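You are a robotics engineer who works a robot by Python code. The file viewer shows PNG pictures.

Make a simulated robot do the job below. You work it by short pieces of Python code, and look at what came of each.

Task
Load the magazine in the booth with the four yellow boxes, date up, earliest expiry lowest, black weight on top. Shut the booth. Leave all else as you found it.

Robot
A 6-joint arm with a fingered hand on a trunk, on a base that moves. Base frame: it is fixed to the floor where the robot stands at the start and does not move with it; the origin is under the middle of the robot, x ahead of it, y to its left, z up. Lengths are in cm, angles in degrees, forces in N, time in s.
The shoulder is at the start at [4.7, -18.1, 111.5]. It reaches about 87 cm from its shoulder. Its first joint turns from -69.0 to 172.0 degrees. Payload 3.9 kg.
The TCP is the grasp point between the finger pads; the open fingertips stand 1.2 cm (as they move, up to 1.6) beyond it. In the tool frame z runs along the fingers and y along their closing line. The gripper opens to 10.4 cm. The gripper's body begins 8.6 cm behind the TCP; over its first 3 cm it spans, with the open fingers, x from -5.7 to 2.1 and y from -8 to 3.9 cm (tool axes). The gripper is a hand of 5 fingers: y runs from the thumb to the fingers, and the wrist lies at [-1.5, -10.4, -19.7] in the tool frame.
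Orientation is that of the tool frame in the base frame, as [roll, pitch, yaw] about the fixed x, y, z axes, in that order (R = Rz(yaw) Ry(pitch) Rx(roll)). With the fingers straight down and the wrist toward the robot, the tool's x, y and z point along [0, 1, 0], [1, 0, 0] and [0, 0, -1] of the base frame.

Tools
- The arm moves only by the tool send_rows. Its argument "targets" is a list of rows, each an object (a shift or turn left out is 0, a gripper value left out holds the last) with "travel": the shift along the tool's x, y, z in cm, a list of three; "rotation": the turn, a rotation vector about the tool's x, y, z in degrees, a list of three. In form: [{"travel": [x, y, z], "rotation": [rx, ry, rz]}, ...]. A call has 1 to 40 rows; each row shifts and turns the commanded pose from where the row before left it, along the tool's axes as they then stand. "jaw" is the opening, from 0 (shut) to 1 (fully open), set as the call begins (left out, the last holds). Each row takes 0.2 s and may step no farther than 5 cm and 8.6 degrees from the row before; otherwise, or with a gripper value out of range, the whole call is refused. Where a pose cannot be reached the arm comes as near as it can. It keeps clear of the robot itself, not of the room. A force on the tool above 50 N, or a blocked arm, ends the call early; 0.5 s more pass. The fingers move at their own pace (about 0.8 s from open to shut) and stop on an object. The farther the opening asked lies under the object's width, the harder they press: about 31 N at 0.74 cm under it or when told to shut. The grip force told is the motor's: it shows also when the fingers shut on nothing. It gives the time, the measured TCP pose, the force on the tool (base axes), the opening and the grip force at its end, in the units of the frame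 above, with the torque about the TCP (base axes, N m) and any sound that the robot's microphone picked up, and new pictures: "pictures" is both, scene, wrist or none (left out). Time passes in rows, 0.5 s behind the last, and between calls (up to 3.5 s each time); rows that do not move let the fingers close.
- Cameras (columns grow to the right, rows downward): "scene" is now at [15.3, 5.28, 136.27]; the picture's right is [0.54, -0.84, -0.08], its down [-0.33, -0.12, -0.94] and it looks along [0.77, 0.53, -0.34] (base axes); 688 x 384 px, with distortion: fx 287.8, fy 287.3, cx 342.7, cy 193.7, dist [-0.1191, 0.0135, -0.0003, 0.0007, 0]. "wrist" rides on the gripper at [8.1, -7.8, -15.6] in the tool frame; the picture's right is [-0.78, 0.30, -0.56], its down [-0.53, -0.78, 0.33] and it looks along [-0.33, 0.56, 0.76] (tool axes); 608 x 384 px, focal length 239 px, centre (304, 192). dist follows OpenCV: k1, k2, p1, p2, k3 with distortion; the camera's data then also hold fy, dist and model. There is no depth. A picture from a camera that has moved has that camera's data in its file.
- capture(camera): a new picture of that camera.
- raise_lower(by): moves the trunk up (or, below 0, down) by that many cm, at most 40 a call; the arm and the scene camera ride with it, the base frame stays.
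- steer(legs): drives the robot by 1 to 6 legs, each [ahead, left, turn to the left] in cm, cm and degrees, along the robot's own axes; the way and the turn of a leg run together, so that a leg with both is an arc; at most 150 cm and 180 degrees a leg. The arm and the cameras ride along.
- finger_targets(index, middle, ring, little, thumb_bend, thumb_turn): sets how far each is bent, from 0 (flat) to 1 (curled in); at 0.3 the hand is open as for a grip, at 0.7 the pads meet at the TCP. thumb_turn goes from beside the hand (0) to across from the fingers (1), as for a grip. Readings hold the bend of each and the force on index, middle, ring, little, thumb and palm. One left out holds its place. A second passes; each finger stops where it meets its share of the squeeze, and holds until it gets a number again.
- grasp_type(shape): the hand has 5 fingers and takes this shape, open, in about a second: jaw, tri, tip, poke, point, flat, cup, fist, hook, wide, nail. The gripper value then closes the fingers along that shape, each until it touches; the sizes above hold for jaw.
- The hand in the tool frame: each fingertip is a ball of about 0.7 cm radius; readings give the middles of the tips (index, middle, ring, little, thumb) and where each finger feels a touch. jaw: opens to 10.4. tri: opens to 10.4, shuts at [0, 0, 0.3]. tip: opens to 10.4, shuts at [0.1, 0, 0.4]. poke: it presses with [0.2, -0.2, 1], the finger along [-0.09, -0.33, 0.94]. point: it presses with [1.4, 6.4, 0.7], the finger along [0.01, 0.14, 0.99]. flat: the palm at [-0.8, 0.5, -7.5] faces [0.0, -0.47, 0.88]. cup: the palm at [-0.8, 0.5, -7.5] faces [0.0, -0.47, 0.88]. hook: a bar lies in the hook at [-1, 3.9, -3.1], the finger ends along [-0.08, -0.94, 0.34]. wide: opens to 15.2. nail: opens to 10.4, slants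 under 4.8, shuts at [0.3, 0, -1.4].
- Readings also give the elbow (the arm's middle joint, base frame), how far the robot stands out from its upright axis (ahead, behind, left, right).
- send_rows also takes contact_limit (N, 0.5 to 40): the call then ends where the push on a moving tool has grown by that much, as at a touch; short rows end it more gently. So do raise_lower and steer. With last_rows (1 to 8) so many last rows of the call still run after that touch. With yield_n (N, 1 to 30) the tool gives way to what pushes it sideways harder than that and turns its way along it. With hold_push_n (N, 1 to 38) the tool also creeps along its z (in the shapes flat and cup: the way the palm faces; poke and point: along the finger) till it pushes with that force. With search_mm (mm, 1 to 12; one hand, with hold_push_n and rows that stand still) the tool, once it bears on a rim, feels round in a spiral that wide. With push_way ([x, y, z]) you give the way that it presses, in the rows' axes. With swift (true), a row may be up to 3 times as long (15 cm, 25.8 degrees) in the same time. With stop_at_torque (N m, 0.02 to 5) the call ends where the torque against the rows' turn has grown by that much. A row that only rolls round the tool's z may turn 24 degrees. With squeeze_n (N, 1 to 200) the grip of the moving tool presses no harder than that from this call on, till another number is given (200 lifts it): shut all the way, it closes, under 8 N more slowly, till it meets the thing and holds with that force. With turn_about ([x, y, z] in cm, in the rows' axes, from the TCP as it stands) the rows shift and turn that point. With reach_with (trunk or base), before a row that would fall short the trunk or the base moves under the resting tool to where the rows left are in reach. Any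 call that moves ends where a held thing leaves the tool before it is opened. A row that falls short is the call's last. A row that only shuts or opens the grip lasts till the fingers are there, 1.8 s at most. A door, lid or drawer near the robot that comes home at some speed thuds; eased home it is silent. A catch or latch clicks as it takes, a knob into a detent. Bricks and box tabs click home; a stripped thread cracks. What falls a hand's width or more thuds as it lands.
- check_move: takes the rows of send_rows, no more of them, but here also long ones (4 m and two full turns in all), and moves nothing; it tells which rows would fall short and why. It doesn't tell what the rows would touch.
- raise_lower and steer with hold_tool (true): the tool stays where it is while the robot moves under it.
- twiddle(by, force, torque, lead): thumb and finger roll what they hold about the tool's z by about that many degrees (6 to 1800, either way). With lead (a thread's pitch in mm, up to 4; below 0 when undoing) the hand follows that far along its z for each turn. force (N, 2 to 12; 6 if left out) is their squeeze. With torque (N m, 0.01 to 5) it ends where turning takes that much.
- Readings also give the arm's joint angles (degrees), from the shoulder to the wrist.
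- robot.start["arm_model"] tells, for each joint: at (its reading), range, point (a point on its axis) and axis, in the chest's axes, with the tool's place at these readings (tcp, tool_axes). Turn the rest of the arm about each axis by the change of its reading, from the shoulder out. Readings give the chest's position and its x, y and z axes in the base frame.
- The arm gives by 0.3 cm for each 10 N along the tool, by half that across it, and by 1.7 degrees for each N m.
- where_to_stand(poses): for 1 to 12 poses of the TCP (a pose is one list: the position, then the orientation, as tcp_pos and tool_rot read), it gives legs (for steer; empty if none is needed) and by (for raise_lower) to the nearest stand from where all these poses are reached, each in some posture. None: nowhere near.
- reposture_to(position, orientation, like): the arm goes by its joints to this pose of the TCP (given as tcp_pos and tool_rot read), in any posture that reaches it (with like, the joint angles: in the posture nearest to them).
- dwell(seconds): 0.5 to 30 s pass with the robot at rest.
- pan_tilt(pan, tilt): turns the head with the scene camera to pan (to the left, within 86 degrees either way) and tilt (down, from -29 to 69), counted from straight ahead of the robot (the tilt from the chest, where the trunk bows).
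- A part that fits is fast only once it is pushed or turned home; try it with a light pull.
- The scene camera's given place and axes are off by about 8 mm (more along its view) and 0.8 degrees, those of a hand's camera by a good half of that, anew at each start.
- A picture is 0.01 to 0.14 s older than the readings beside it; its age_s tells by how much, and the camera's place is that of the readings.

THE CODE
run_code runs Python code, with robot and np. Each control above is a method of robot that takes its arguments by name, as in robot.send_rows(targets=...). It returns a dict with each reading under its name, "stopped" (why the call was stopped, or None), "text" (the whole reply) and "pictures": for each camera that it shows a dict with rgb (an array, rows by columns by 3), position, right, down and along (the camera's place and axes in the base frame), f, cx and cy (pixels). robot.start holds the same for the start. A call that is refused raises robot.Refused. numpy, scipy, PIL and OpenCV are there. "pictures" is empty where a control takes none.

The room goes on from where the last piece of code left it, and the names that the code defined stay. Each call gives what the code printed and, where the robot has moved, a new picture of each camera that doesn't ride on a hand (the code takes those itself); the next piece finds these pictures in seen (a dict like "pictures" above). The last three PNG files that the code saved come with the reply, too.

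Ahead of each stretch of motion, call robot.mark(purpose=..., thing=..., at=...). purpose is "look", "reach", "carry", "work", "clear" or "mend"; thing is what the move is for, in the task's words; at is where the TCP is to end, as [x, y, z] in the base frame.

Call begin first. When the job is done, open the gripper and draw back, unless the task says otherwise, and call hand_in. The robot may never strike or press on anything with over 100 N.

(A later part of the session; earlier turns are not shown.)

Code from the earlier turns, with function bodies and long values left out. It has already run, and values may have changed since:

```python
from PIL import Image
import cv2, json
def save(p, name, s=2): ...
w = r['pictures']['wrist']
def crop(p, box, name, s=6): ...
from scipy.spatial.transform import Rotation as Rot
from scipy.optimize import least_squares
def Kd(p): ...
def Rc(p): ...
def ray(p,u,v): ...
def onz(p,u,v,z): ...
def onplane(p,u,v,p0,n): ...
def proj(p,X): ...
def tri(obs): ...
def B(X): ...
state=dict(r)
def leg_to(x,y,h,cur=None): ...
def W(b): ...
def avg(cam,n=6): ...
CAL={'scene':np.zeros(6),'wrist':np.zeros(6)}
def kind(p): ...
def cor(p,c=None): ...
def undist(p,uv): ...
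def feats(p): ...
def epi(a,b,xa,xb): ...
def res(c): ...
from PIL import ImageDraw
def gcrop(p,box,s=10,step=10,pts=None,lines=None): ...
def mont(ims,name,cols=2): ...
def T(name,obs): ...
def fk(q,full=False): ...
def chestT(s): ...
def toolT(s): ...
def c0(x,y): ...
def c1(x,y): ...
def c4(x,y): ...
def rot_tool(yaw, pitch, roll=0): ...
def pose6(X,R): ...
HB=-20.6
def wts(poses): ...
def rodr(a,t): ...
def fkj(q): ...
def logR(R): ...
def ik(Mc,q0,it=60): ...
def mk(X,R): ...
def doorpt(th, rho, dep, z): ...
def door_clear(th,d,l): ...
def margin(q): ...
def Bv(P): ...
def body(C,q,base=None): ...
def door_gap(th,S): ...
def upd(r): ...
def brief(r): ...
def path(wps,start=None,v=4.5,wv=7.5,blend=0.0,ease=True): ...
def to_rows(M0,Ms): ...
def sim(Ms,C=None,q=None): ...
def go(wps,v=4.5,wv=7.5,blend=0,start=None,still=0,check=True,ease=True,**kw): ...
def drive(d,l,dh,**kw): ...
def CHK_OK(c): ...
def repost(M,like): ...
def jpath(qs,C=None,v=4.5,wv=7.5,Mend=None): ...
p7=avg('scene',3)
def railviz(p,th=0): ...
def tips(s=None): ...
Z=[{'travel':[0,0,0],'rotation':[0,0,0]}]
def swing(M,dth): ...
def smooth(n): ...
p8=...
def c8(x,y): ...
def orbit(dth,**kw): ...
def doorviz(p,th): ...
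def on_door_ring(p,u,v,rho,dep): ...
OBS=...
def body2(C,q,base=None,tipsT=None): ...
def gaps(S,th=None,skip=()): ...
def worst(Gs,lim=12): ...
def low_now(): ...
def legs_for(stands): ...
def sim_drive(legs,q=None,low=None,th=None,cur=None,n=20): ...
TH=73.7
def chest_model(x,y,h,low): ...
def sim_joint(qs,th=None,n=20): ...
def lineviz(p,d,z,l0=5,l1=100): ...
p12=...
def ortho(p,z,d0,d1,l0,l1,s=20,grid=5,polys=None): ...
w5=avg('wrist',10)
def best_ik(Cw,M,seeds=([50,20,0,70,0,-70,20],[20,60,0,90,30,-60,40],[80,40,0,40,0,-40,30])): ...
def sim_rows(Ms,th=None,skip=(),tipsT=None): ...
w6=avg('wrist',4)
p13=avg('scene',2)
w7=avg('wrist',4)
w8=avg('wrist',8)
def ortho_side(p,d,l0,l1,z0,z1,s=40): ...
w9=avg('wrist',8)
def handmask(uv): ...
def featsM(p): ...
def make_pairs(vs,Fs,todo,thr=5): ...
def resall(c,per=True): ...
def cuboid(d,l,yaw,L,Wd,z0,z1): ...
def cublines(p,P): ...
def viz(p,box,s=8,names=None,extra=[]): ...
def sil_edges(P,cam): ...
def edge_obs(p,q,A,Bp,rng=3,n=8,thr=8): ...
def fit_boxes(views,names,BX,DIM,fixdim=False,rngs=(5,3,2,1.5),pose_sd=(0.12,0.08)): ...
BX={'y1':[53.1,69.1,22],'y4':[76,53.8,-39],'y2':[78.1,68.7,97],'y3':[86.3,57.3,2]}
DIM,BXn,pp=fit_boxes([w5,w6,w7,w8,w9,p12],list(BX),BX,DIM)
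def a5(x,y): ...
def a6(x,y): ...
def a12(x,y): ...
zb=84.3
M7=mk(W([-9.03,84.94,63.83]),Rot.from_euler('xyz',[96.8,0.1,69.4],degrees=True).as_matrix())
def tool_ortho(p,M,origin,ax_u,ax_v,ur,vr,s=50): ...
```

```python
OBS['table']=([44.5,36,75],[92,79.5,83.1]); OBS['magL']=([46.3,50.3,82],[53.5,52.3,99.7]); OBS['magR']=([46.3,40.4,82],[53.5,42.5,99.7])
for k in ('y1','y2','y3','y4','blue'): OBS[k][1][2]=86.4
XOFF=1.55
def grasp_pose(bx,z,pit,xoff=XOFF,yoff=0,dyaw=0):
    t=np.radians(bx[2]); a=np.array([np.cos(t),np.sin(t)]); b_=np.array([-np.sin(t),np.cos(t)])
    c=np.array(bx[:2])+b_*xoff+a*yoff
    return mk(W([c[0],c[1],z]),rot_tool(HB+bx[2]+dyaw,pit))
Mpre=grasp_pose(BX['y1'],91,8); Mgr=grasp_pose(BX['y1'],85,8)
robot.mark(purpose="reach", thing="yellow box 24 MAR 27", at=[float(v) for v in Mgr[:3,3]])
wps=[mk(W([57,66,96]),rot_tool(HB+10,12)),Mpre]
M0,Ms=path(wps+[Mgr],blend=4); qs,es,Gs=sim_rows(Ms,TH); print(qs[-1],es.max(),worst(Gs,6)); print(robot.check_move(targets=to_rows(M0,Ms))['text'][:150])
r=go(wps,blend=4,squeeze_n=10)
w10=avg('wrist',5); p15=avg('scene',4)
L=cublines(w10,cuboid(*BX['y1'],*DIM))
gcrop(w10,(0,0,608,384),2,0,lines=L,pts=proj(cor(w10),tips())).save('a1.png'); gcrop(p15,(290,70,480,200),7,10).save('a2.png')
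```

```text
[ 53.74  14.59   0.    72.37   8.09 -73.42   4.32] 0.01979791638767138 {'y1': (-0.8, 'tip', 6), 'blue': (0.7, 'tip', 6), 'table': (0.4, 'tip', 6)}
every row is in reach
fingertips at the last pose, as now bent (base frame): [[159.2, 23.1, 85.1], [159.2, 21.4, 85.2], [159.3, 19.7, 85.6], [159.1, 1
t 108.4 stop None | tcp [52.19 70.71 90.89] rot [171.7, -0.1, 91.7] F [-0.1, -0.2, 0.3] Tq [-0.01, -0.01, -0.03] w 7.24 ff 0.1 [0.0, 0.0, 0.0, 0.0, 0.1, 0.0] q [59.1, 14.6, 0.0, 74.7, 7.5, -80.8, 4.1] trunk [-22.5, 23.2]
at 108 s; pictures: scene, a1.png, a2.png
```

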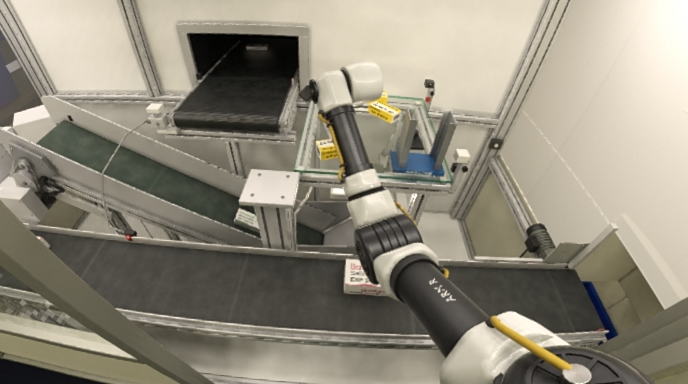

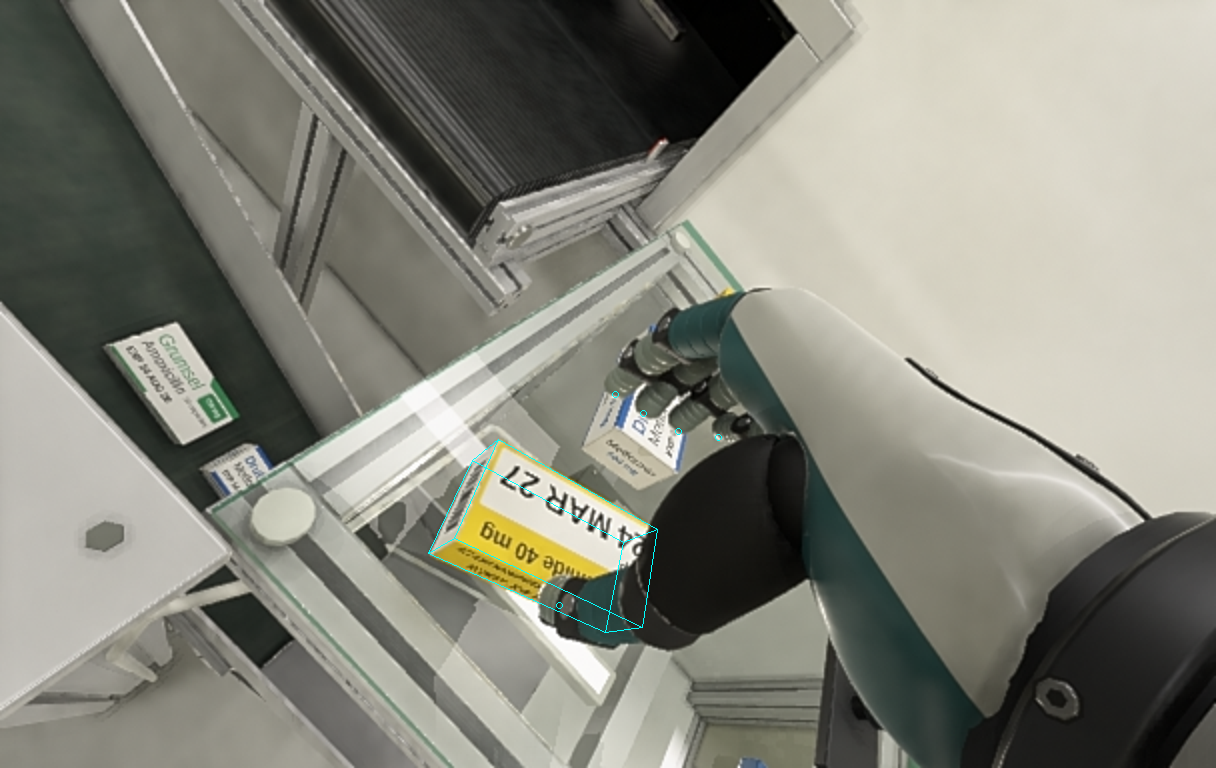

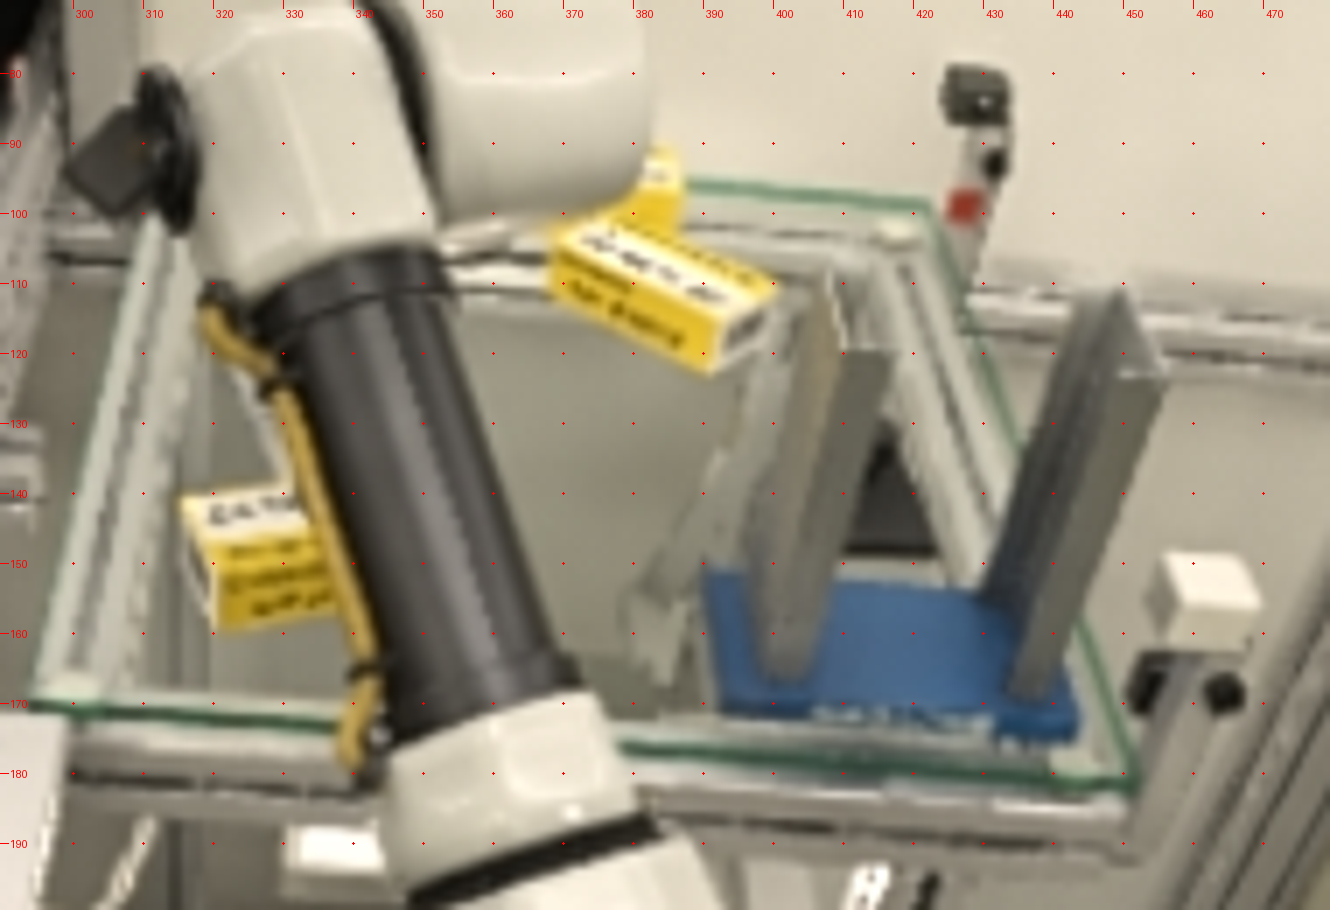

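```python
def ballines(q,P,r_=0.7):
    L=[]
    for X in P:
        d=X-q['position']; d/=np.linalg.norm(d); a=np.cross(d,[0,0,1.]); a/=np.linalg.norm(a); b_=np.cross(d,a)
        L.append(proj(q,[X+r_*(a*np.cos(t)+b_*np.sin(t)) for t in np.linspace(0,2*np.pi,24)]))
    return L
print(state['fingertips'])
Mt=toolT(state); print(np.linalg.inv(Mt)@np.r_[w10['position'],1], Rc(w10).T@Mt[:3,:3])
mont([gcrop(w10,(290,160,380,230),10,0,lines=ballines(cor(w10,c_),tips())) for c_ in (np.zeros(6),CAL['wrist'])]+[gcrop(w10,(250,265,340,335),10,0,lines=ballines(cor(w10,c_),tips())) for c_ in (np.zeros(6),CAL['wrist'])],'a3.png')
```

```text
[[0.6, 4.43, 0.43], [-1.07, 4.45, 0.4], [-2.83, 4.37, -0.06], [-4.19, 4.46, -1.31], [0.01, -4.47, 0.17]]
[  8.21  -7.54 -15.65   1.  ] [[-0.78  0.3  -0.56]
 [-0.53 -0.78  0.33]
 [-0.34  0.55  0.76]]
at 108 s; pictures: a3.png
```

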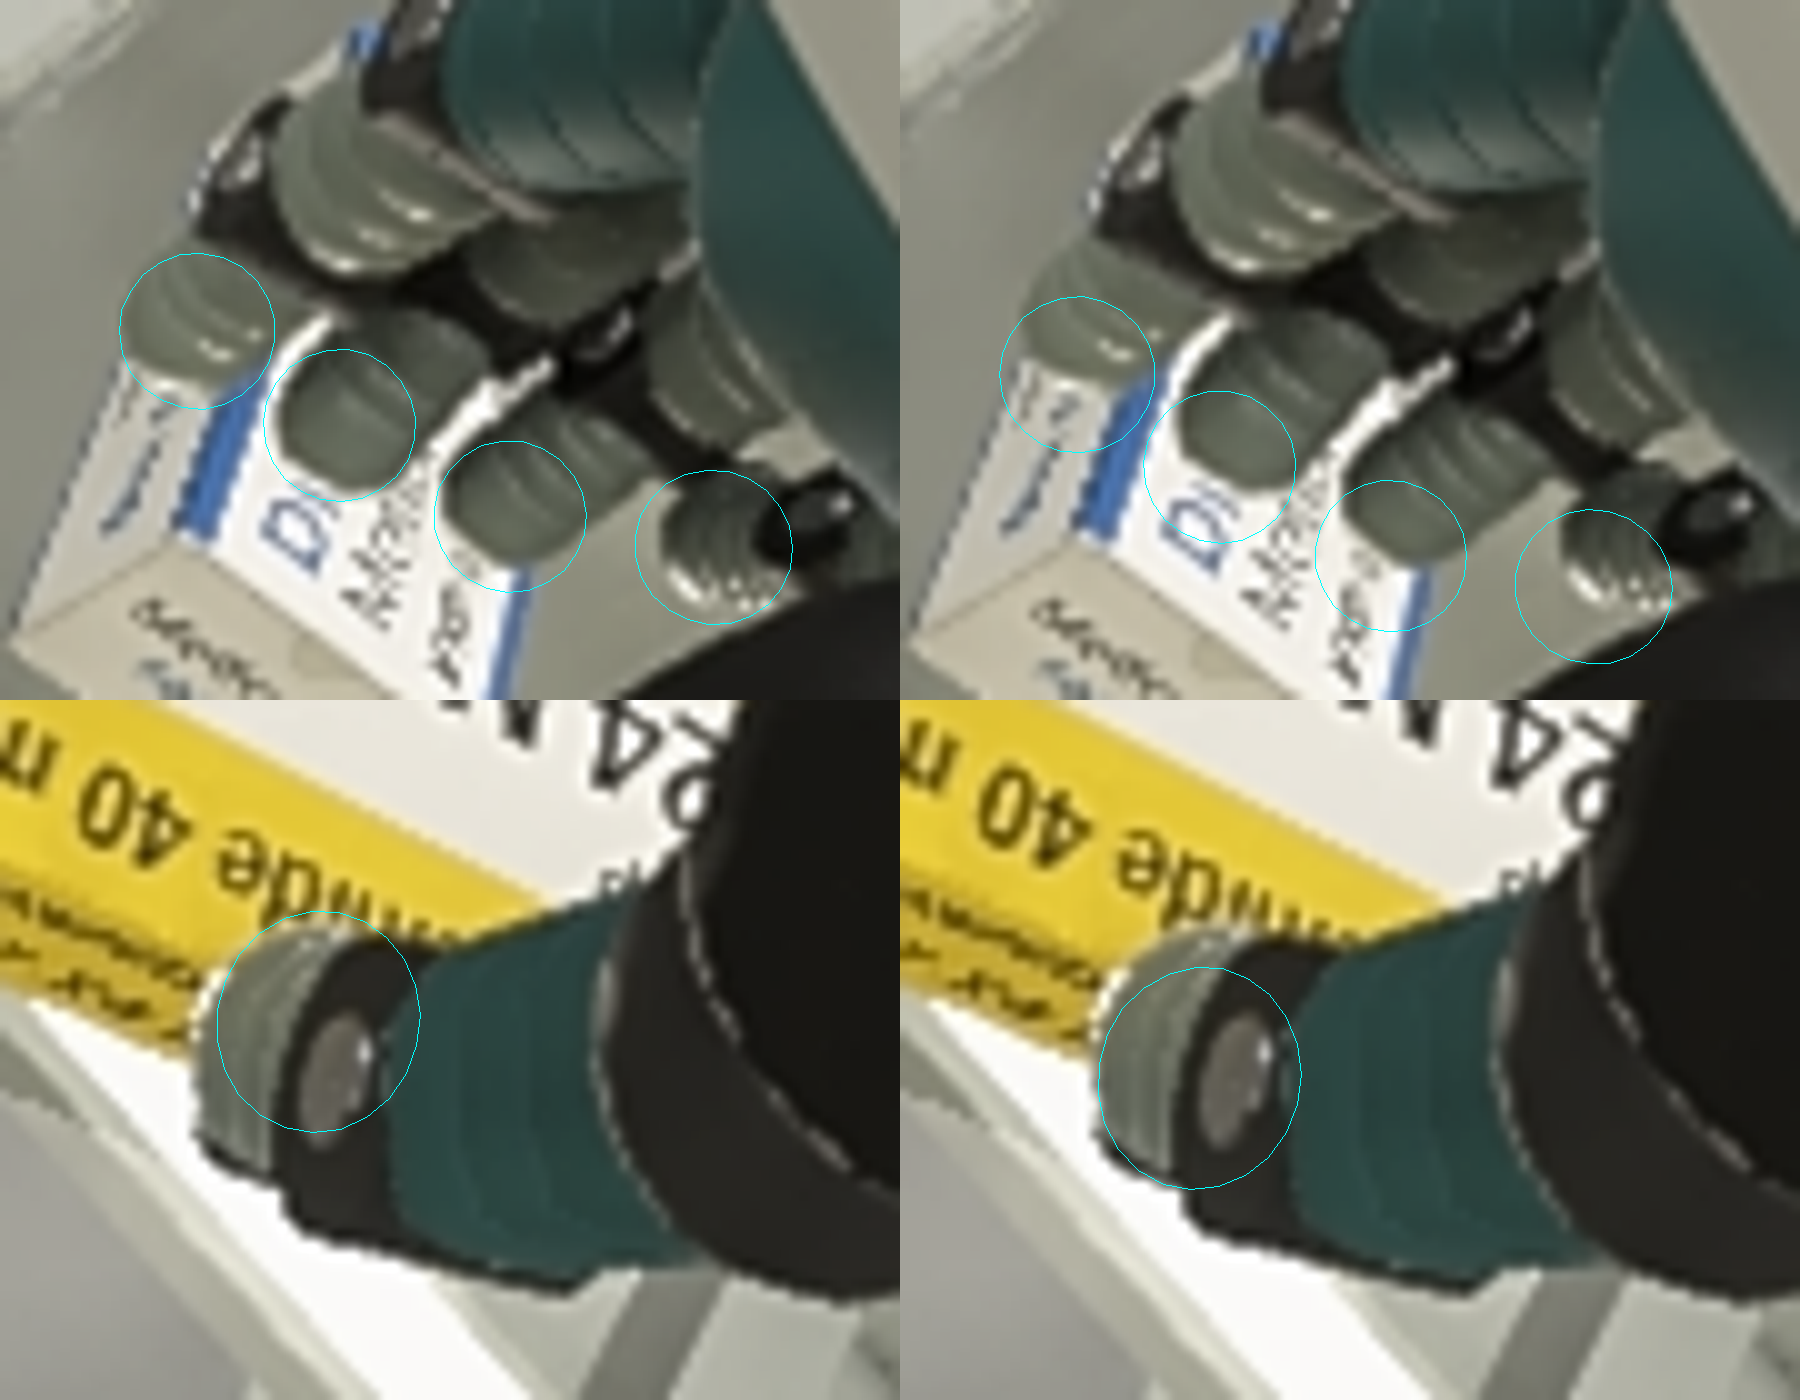

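```python
def camT(p): R=Rc(p); U_,_,V_=np.linalg.svd(R); return mk(np.array(p['position'],float),U_@V_)
MOUNT=np.linalg.inv(toolT(robot.start))@camT(w); print(MOUNT)
def tool_of(p): return camT(p)@np.linalg.inv(MOUNT)
print(B(tool_of(w10)[:3,3]),B(state['cmd'][:3,3]))
D2,BXn,pp=fit_boxes([w5,w6,w7,w10,p15],['y1'],BX,DIM,rngs=(3,2,1.5)); BX.update(BXn)
Mgr=grasp_pose(BX['y1'],85.15,8)
r=go([Mgr],start=tool_of(w10),v=2,contact_limit=4)
w11=avg('wrist',3)
r=upd(robot.send_rows(targets=Z*3,jaw=0.0,squeeze_n=10)); brief(r); print(r['fingertips'])
w12=avg('wrist',4)
mont([gcrop(a,(190,150,400,340),4,0,lines=cublines(a,cuboid(*BX['y1'],*DIM))) for a in (w11,w12)],'a4.png')
```

```text
[[ -0.78  -0.54  -0.33   8.24]
 [  0.3   -0.78   0.56  -7.65]
 [ -0.56   0.33   0.76 -15.57]
 [  0.     0.     0.     1.  ]]
[52.25 70.66 90.96] [52.09 70.69 91.  ]
dim [ 9.91  4.9  83.62 86.59] {'y1': array([52.54, 69.23, 22.33])} med px 0.16573275057879555
t 111.3 stop None | tcp [52.01 70.77 85.14] rot [172.0, 0.0, 92.1] F [-0.3, 0.7, -0.4] Tq [0.0, 0.01, 0.03] w 7.24 ff 0.1 [0.0, 0.1, 0.0, 0.0, 0.1, 0.0] q [53.4, 14.5, 0.0, 73.7, 8.0, -74.3, 4.3] trunk [-22.5, 23.2]
t 113.2 stop None | tcp [52.01 70.78 85.19] rot [172.0, 0.0, 92.1] F [0.9, 0.5, 0.6] Tq [0.04, 0.04, 0.03] w 4.39 ff 10.3 [5.3, 2.7, 1.5, 0.0, 9.2, 0.0] q [53.4, 14.5, 0.0, 73.7, 8.0, -74.3, 4.3] trunk [-22.5, 23.2]
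    mean force [0.04, -0.23, 0.08]
    touch [[0.6, 2.42, 0.42], [-1.12, 2.3, 0.3], [-2.71, 2.43, 0.0], None, [-0.02, -2.62, 0.44]]
[[0.55, 2.78, 0.35], [-1.08, 2.91, 0.43], [-2.73, 2.89, 0.09], [-4.26, 2.46, -1.25], [0.01, -3.22, 0.26]]
at 113 s; pictures: scene, a4.png
```

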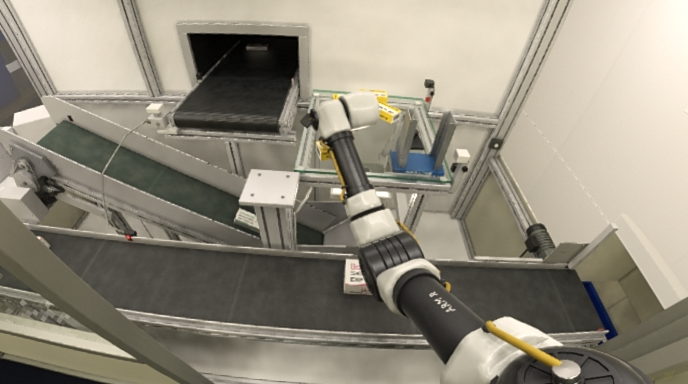

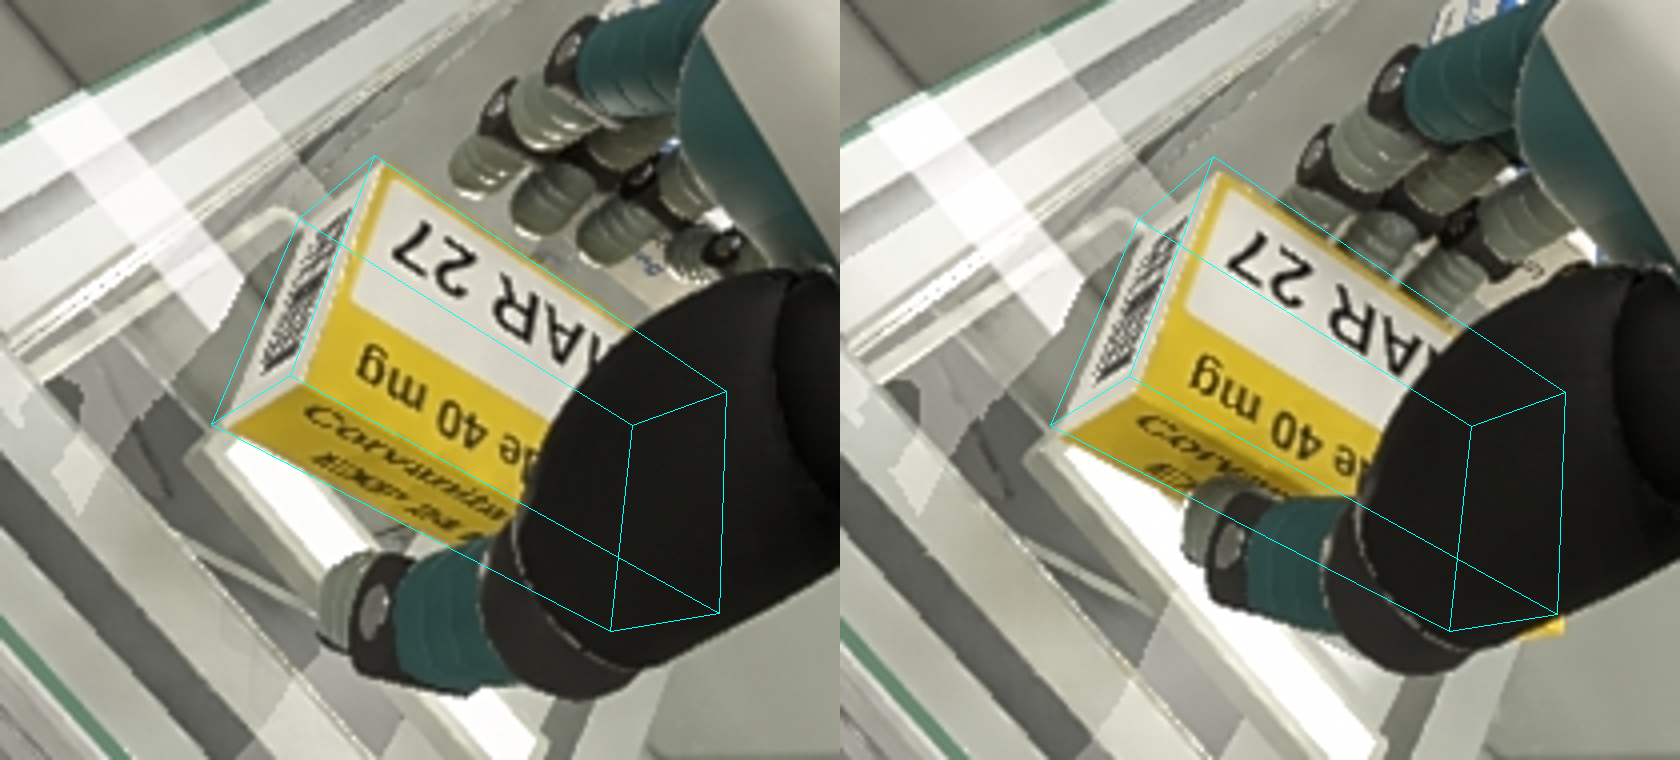

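```python
# magazine: d,l,yaw, half outer length, half outer width, half gap, base top z, top z, base half length, base half width, table z
MG=np.array([49.8,46.4,0,5.6,3.05,3.95,84.5,99.5,7.0,3.9,83.4])
def magpt(m,a,b_,z):
    t=np.radians(m[2]); return W([m[0]+a*np.cos(t)-b_*np.sin(t),m[1]+a*np.sin(t)+b_*np.cos(t),z])
def mag_edges(m):
    E={}; z0=m[6]+0.2; z1=m[7]-1.5
    for nm,sa,sb in (('FL',-1,1),('FR',-1,-1),('BL',1,1),('BR',1,-1)):
        E['o'+nm]=(magpt(m,sa*m[4],sb*m[3],z0),magpt(m,sa*m[4],sb*m[3],z1))
        E['i'+nm]=(magpt(m,sa*m[4],sb*m[5],z0),magpt(m,sa*m[4],sb*m[5],z1))
        E['t'+nm]=(magpt(m,sa*(m[4]+0.35),sb*(m[3]-0.25),m[7]),magpt(m,sa*(m[4]+0.35),sb*m[5],m[7]))
    for nm,sb in (('L',1),('R',-1)):
        E['t'+nm]=(magpt(m,-m[4]+.2,sb*(m[3]+0.3),m[7]),magpt(m,m[4]-.2,sb*(m[3]+0.3),m[7]))
        E['b'+nm]=(magpt(m,-m[9],sb*m[8],m[6]),magpt(m,m[9],sb*m[8],m[6]))
    E['bB']=(magpt(m,m[9],m[8],m[6]),magpt(m,m[9],-m[8],m[6])); E['bF']=(magpt(m,-m[9],m[8],m[10]),magpt(m,-m[9],-m[8],m[10]))
    E['bLb']=(magpt(m,-m[9],m[8],m[10]),magpt(m,m[9],m[8],m[10]))
    return E
def maglines(p,m=None,keys=None):
    E=mag_edges(MG if m is None else m); return [proj(cor(p),list(E[k])) for k in (keys or E)]
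mont([gcrop(w5,(175,140,335,285),6,0,lines=maglines(w5)),gcrop(w6,(240,180,360,300),7,0,lines=maglines(w6)),gcrop(p15,(380,100,470,185),10,0,lines=maglines(p15)),gcrop(p8,(360,38,425,100),14,0,lines=maglines(p8))],'a5.png')
```

```text
at 113 s; pictures: a5.png
```

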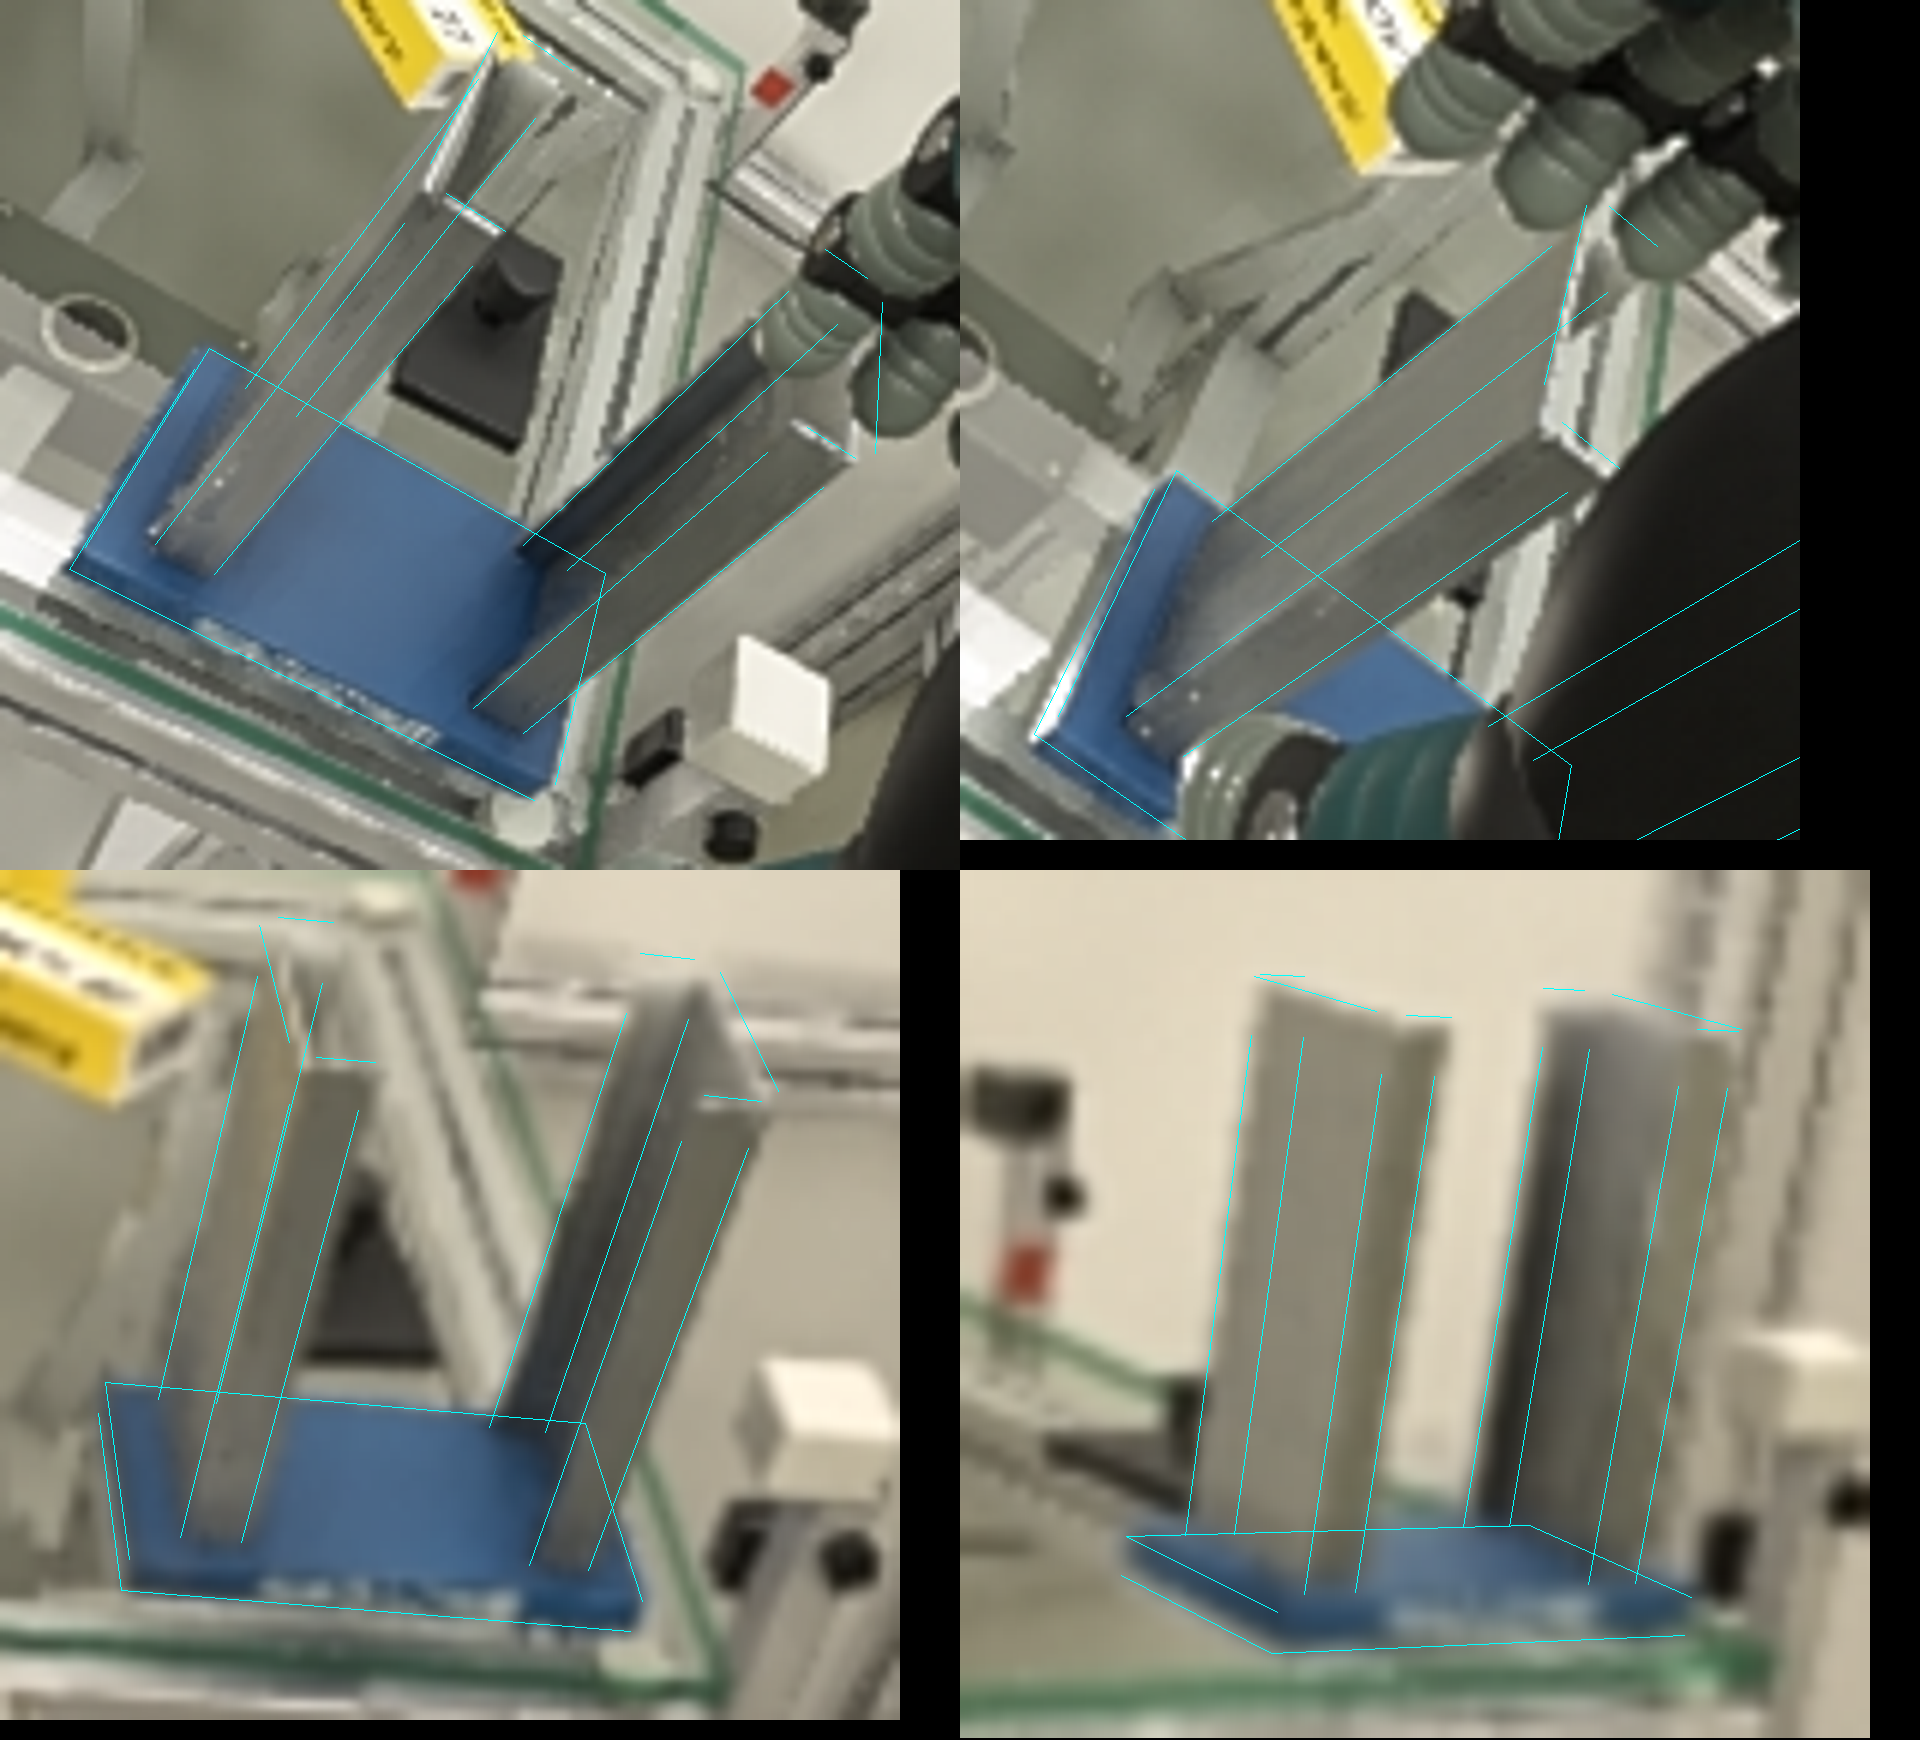

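```python
def mag_edges(m):
    E={}; z0=m[6]+0.2; z1=m[7]-1.0
    for nm,sa,sb in (('FL',-1,1),('FR',-1,-1),('BL',1,1),('BR',1,-1)):
        E['o'+nm]=(magpt(m,sa*m[4],sb*m[3],z0),magpt(m,sa*m[4],sb*m[3],z1))
        E['i'+nm]=(magpt(m,sa*m[4],sb*m[5],z0),magpt(m,sa*m[4],sb*m[5],z1))
        E['t'+nm]=(magpt(m,sa*m[4],sb*m[3],m[7]),magpt(m,sa*m[4],sb*m[5],m[7]))
    for nm,sb in (('L',1),('R',-1)):
        E['t'+nm]=(magpt(m,-m[4],sb*m[3],m[7]),magpt(m,m[4],sb*m[3],m[7]))
        E['b'+nm]=(magpt(m,-m[9],sb*m[8],m[6]),magpt(m,m[9],sb*m[8],m[6]))
    E['bB']=(magpt(m,m[9],m[5]-1.5,m[6]),magpt(m,m[9],-m[5]+1,m[6])); E['bF']=(magpt(m,-m[9],m[8],m[10]),magpt(m,-m[9],-m[8],m[10]))
    E['bLb']=(magpt(m,-m[9],m[8],m[10]),magpt(m,m[9],m[8],m[10]))
    return E
def fit_mag(spec,m0,sd,rngs=(2.5,1.5,1.5),pose_sd=(0.12,0.08)):
    x=np.r_[m0,np.zeros(6*len(spec))]; nb=len(m0)
    cams=lambda x:[cor(v,CAL[kind(v)]+x[nb+6*i:nb+6*i+6]) for i,(v,_) in enumerate(spec)]
    for rng in rngs:
        cs=cams(x); E=mag_edges(x[:nb]); obs=[]
        for i,(v,keys) in enumerate(spec):
            for k in keys:
                o_=edge_obs(v,cs[i],*E[k],rng,n=10)
                if o_: obs.append((i,k,np.array([a[0] for a in o_]),np.array([a[1] for a in o_]),np.array([a[2] for a in o_])))
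        def f(x):
            cs=cams(x); E=mag_edges(x[:nb]); pp=x[nb:].reshape(-1,6)
            R_=[((proj(cs[i],E[k][0]+np.outer(t,E[k][1]-E[k][0]))-uv)*nn).sum(1)/0.5 for i,k,t,uv,nn in obs]
            return np.concatenate(R_+[(pp[:,:3]/pose_sd[0]*3).ravel(),(pp[:,3:]/pose_sd[1]*3).ravel(),(x[:nb]-m0)/sd])
        s_=least_squares(f,x,loss='cauchy',max_nfev=15); x=s_.x
    print(x[:nb],np.median(abs(s_.fun))*.5); return x[:nb],x[nb:].reshape(-1,6)
MG[7]=99.2
spec=[(w5,['oBL','iFL','iBR','oFR','bB','bF','bLb','tL']),(w6,['oBL','iFL','bB','bLb','tL','oFL']),(w7,['bLb','oBL','bF']),(p15,['iFL','iBR','oFR','bB','bF']),(p8,['oBL','iFL','iBR','oFR','tL','tFL','oFL'])]
MGn,pp=fit_mag(spec,MG,np.array([1,1,3,.3,.3,.3,.5,1,.5,.5,.3])); print(pp)
mont([gcrop(w5,(175,140,335,285),6,0,lines=maglines(w5,MGn)),gcrop(w6,(240,180,360,300),7,0,lines=maglines(w6,MGn)),gcrop(w7,(275,205,345,285),10,0,lines=maglines(w7,MGn)),gcrop(w5,(235,140,275,185),19,0,lines=maglines(w5,MGn))],'a5.png')
```

```text
[49.65 46.29  0.84  5.71  3.05  3.92 84.52 99.09  7.06  4.11 83.64] 0.1449907641071822
[[-0.    0.3  -0.    0.    0.16 -0.  ]
 [-0.   -0.    0.01 -0.    0.   -0.  ]
 [ 0.01  0.01 -0.    0.   -0.01  0.  ]
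 [-0.01 -0.01 -0.   -0.    0.   -0.  ]
 [-0.09 -0.01 -0.   -0.    0.    0.  ]]
at 113 s; pictures: a5.png
```

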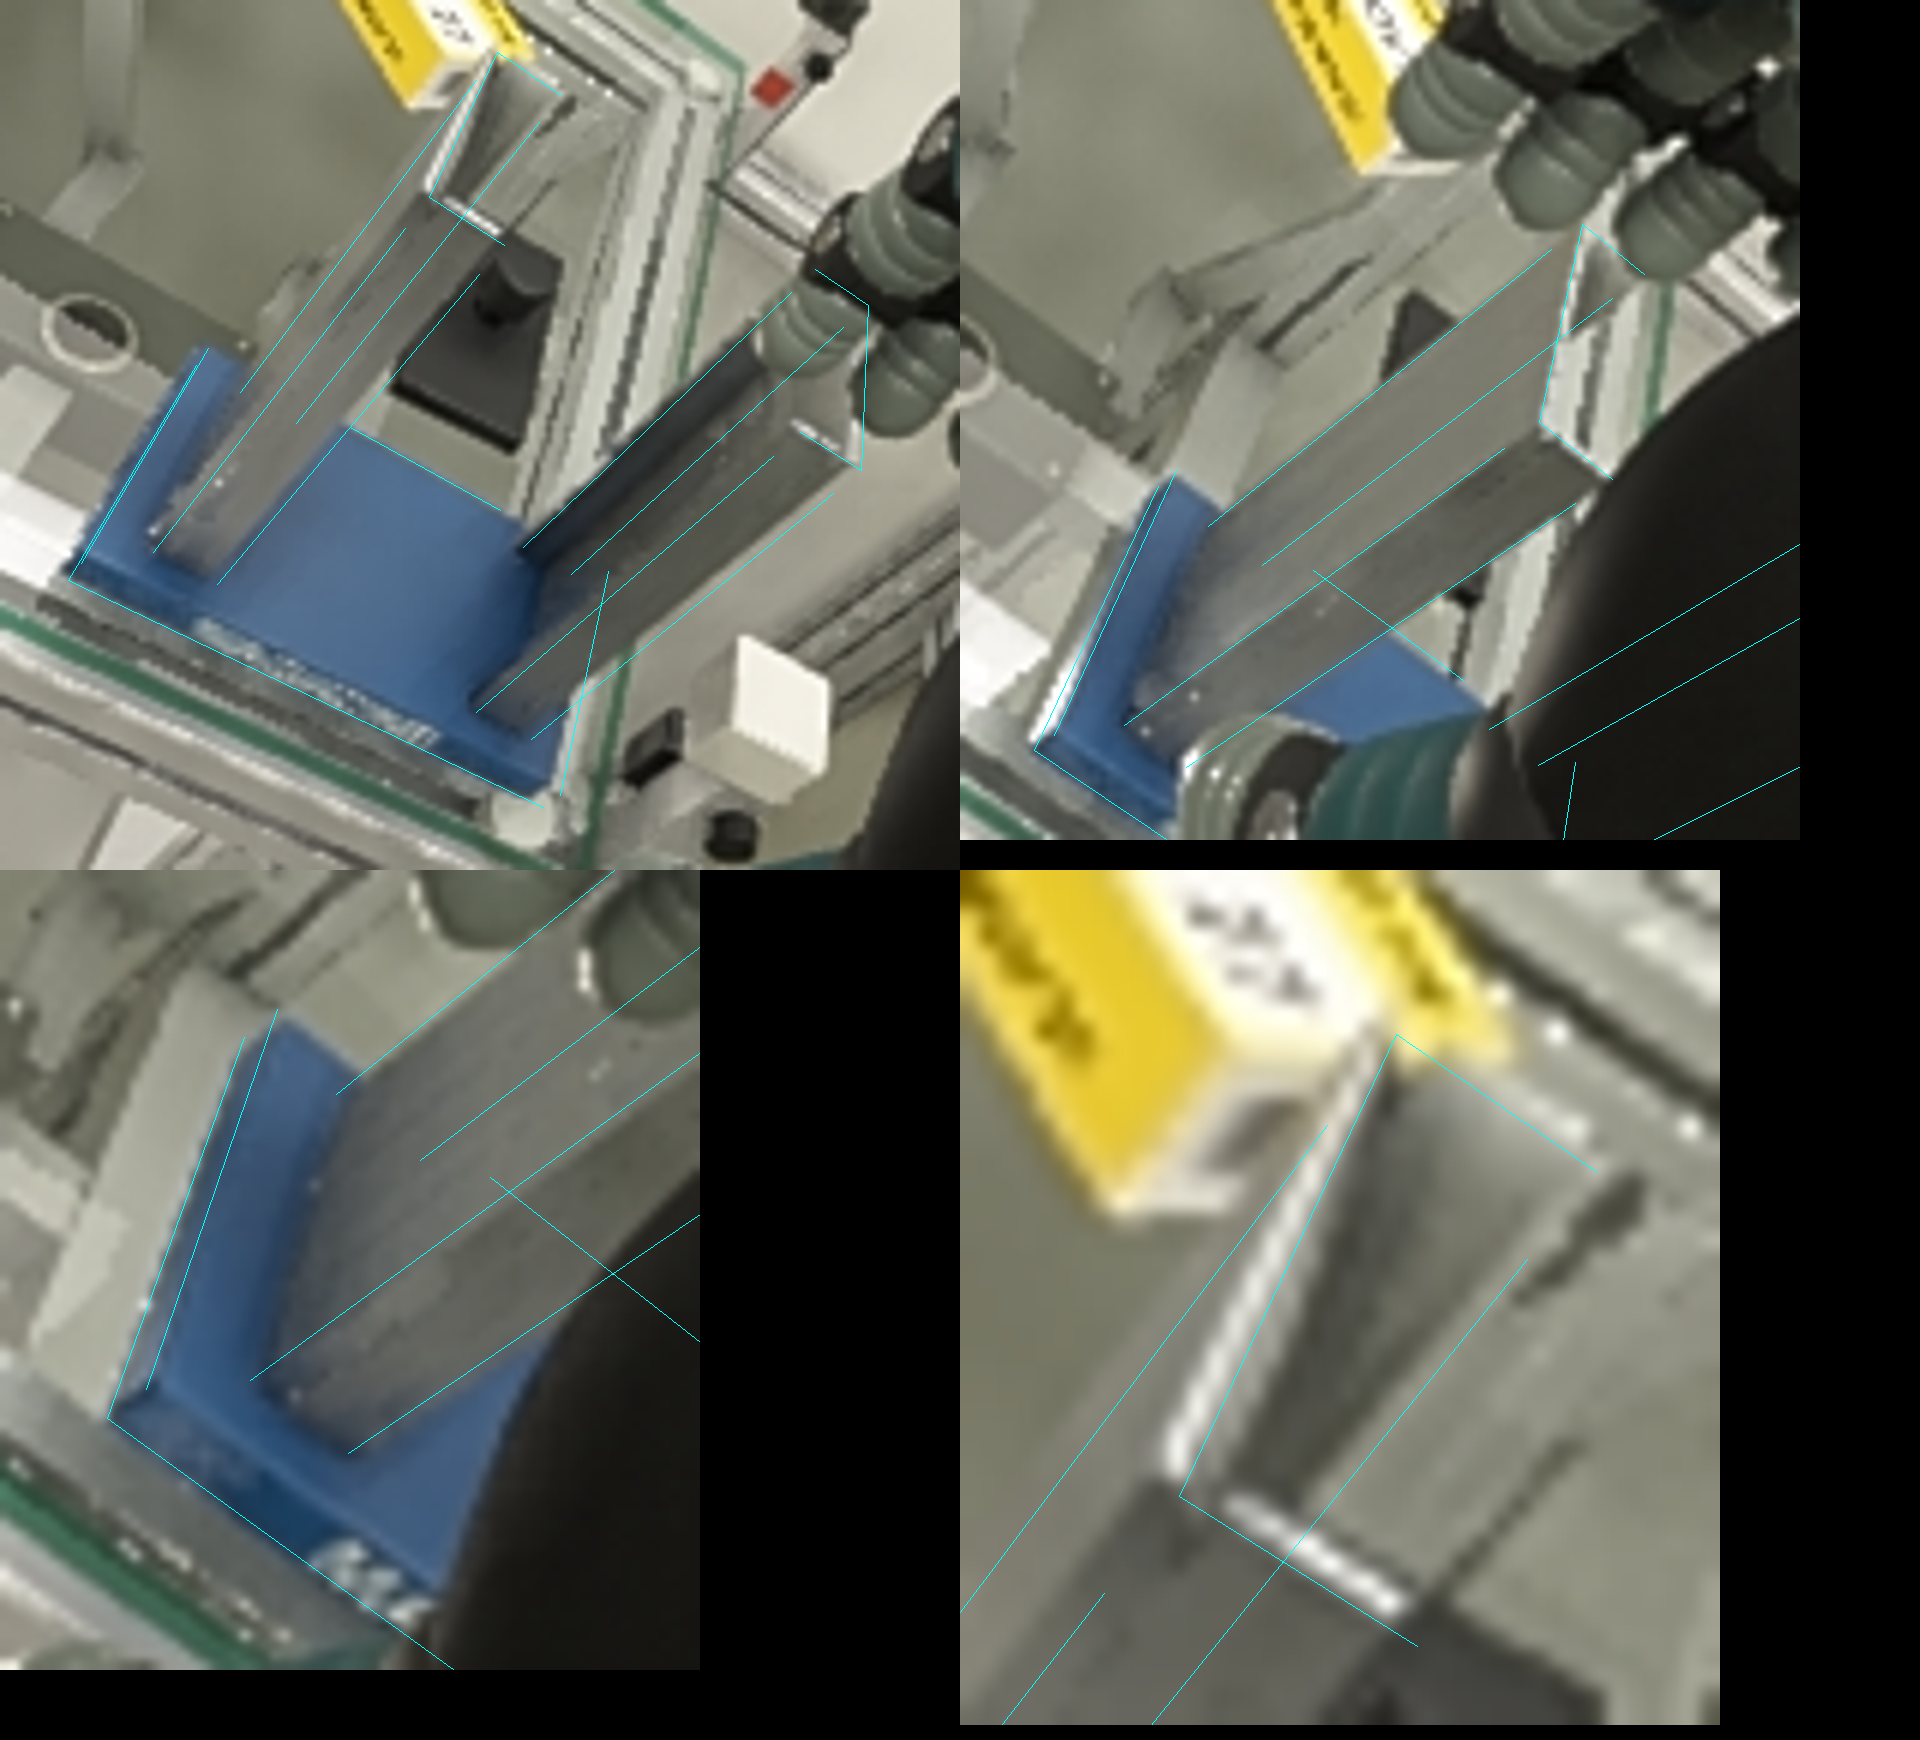

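```python
MG=MGn.copy(); MG[:3]=[49.7,46.33,0.5]
OBS.pop('y1')
def boxgap(Ms,Tb,names=('magL','magR','blue','y2','y3','y4','weight','sensF')):
    g=np.array([[x,y,z] for x in np.linspace(-5,5,9) for y in(-2.45,0,2.45) for z in(-1.5,1.5)]); out={}
    for i,M in enumerate(Ms):
        A=M@Tb; Pp=Bv(g@A[:3,:3].T+A[:3,3])
        for k in names:
            if k in OBS:
                d=np.linalg.norm(Pp-np.clip(Pp,*OBS[k]),axis=1).min()
                if k not in out or d<out[k][0]: out[k]=(round(float(d),1),i)
    return out
def boxT(bx,zc): return mk(W([bx[0],bx[1],zc]),rot_tool(HB+bx[2],0))
Tb=np.linalg.inv(tool_of(w12))@boxT([52.4,69.1,22.3],85.05); print(Tb)
Mh=boxT(MG[:3],102.1)@np.linalg.inv(Tb); print(B(Mh[:3,3]))
robot.mark(purpose="carry", thing="yellow box 24 MAR 27", at=[float(v) for v in (boxT(MG[:3],86.1)@np.linalg.inv(Tb))[:3,3]])
M1=tool_of(w12).copy(); M1[2,3]+=5
wps=[M1,mk(W([50.5,64,103]),rot_tool(HB+10,8)),mk(W([49.9,52,103.3]),Mh[:3,:3]),Mh]
M0,Ms=path(wps,start=tool_of(w12),v=4,blend=4); qs,es,Gs=sim_rows(Ms,TH); print(qs[-1],es.max(),worst(Gs,6),boxgap(Ms,Tb))
r=go(wps,start=state['cmd'],v=4,blend=4,still=1)
w13=avg('wrist',5); p16=avg('scene',4)
def heldlines(p,M,Tb,dim=(10,4.9,3)):
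    A=M@Tb; P=np.array([[sb*dim[0]/2,sa*dim[1]/2,z*dim[2]/2] for z in (1,-1) for sa,sb in((-1,1),(-1,-1),(1,-1),(1,1))])
    return cublines(p,P@A[:3,:3].T+A[:3,3])
gcrop(w13,(170,160,420,384),6,10,lines=maglines(w13)+heldlines(w13,tool_of(w13),Tb)).save('a6.png')
gcrop(p16,(360,40,480,185),8,0,lines=maglines(p16)+heldlines(p16,tool_of(w13),Tb)).save('a7.png')
```

```text
[[ 1.   -0.01  0.   -1.49]
 [ 0.01  0.99 -0.14 -0.12]
 [ 0.    0.14  0.99  0.02]
 [ 0.    0.    0.    1.  ]]
[ 49.79  47.82 102.14]
[ 54.95  45.49   0.    91.5   23.92 -97.2   21.58] 0.0024710936552206084 {'table': (2.5, 'tip', 0), 'blue': (2.8, 'tip', 0), 'magL': (1.6, 'tip', 8), 'magR': (3.1, 'tip', 9)} {'magL': (0.9, 9), 'magR': (0.9, 9), 'blue': (2.5, 0), 'y2': (15.4, 0), 'y3': (27.1, 0), 'y4': (14.7, 0), 'weight': (14.1, 9), 'sensF': (11.4, 9)}
t 115.8 stop None | tcp [ 49.8   48.06 102.29] rot [172.0, 0.1, 70.7] F [0.5, -0.1, 0.4] Tq [0.03, 0.01, 0.01] w 4.36 ff 10.1 [5.0, 2.5, 1.4, 0.0, 9.1, 0.0] q [55.4, 44.9, 0.0, 92.4, 23.3, -98.2, 21.1] trunk [-22.5, 23.2]
    touch [[0.67, 2.39, 0.37], [-1.08, 2.31, 0.33], [-2.73, 2.42, 0.03], None, [-0.02, -2.65, 0.42]]
at 116 s; pictures: scene, a6.png, a7.png
```

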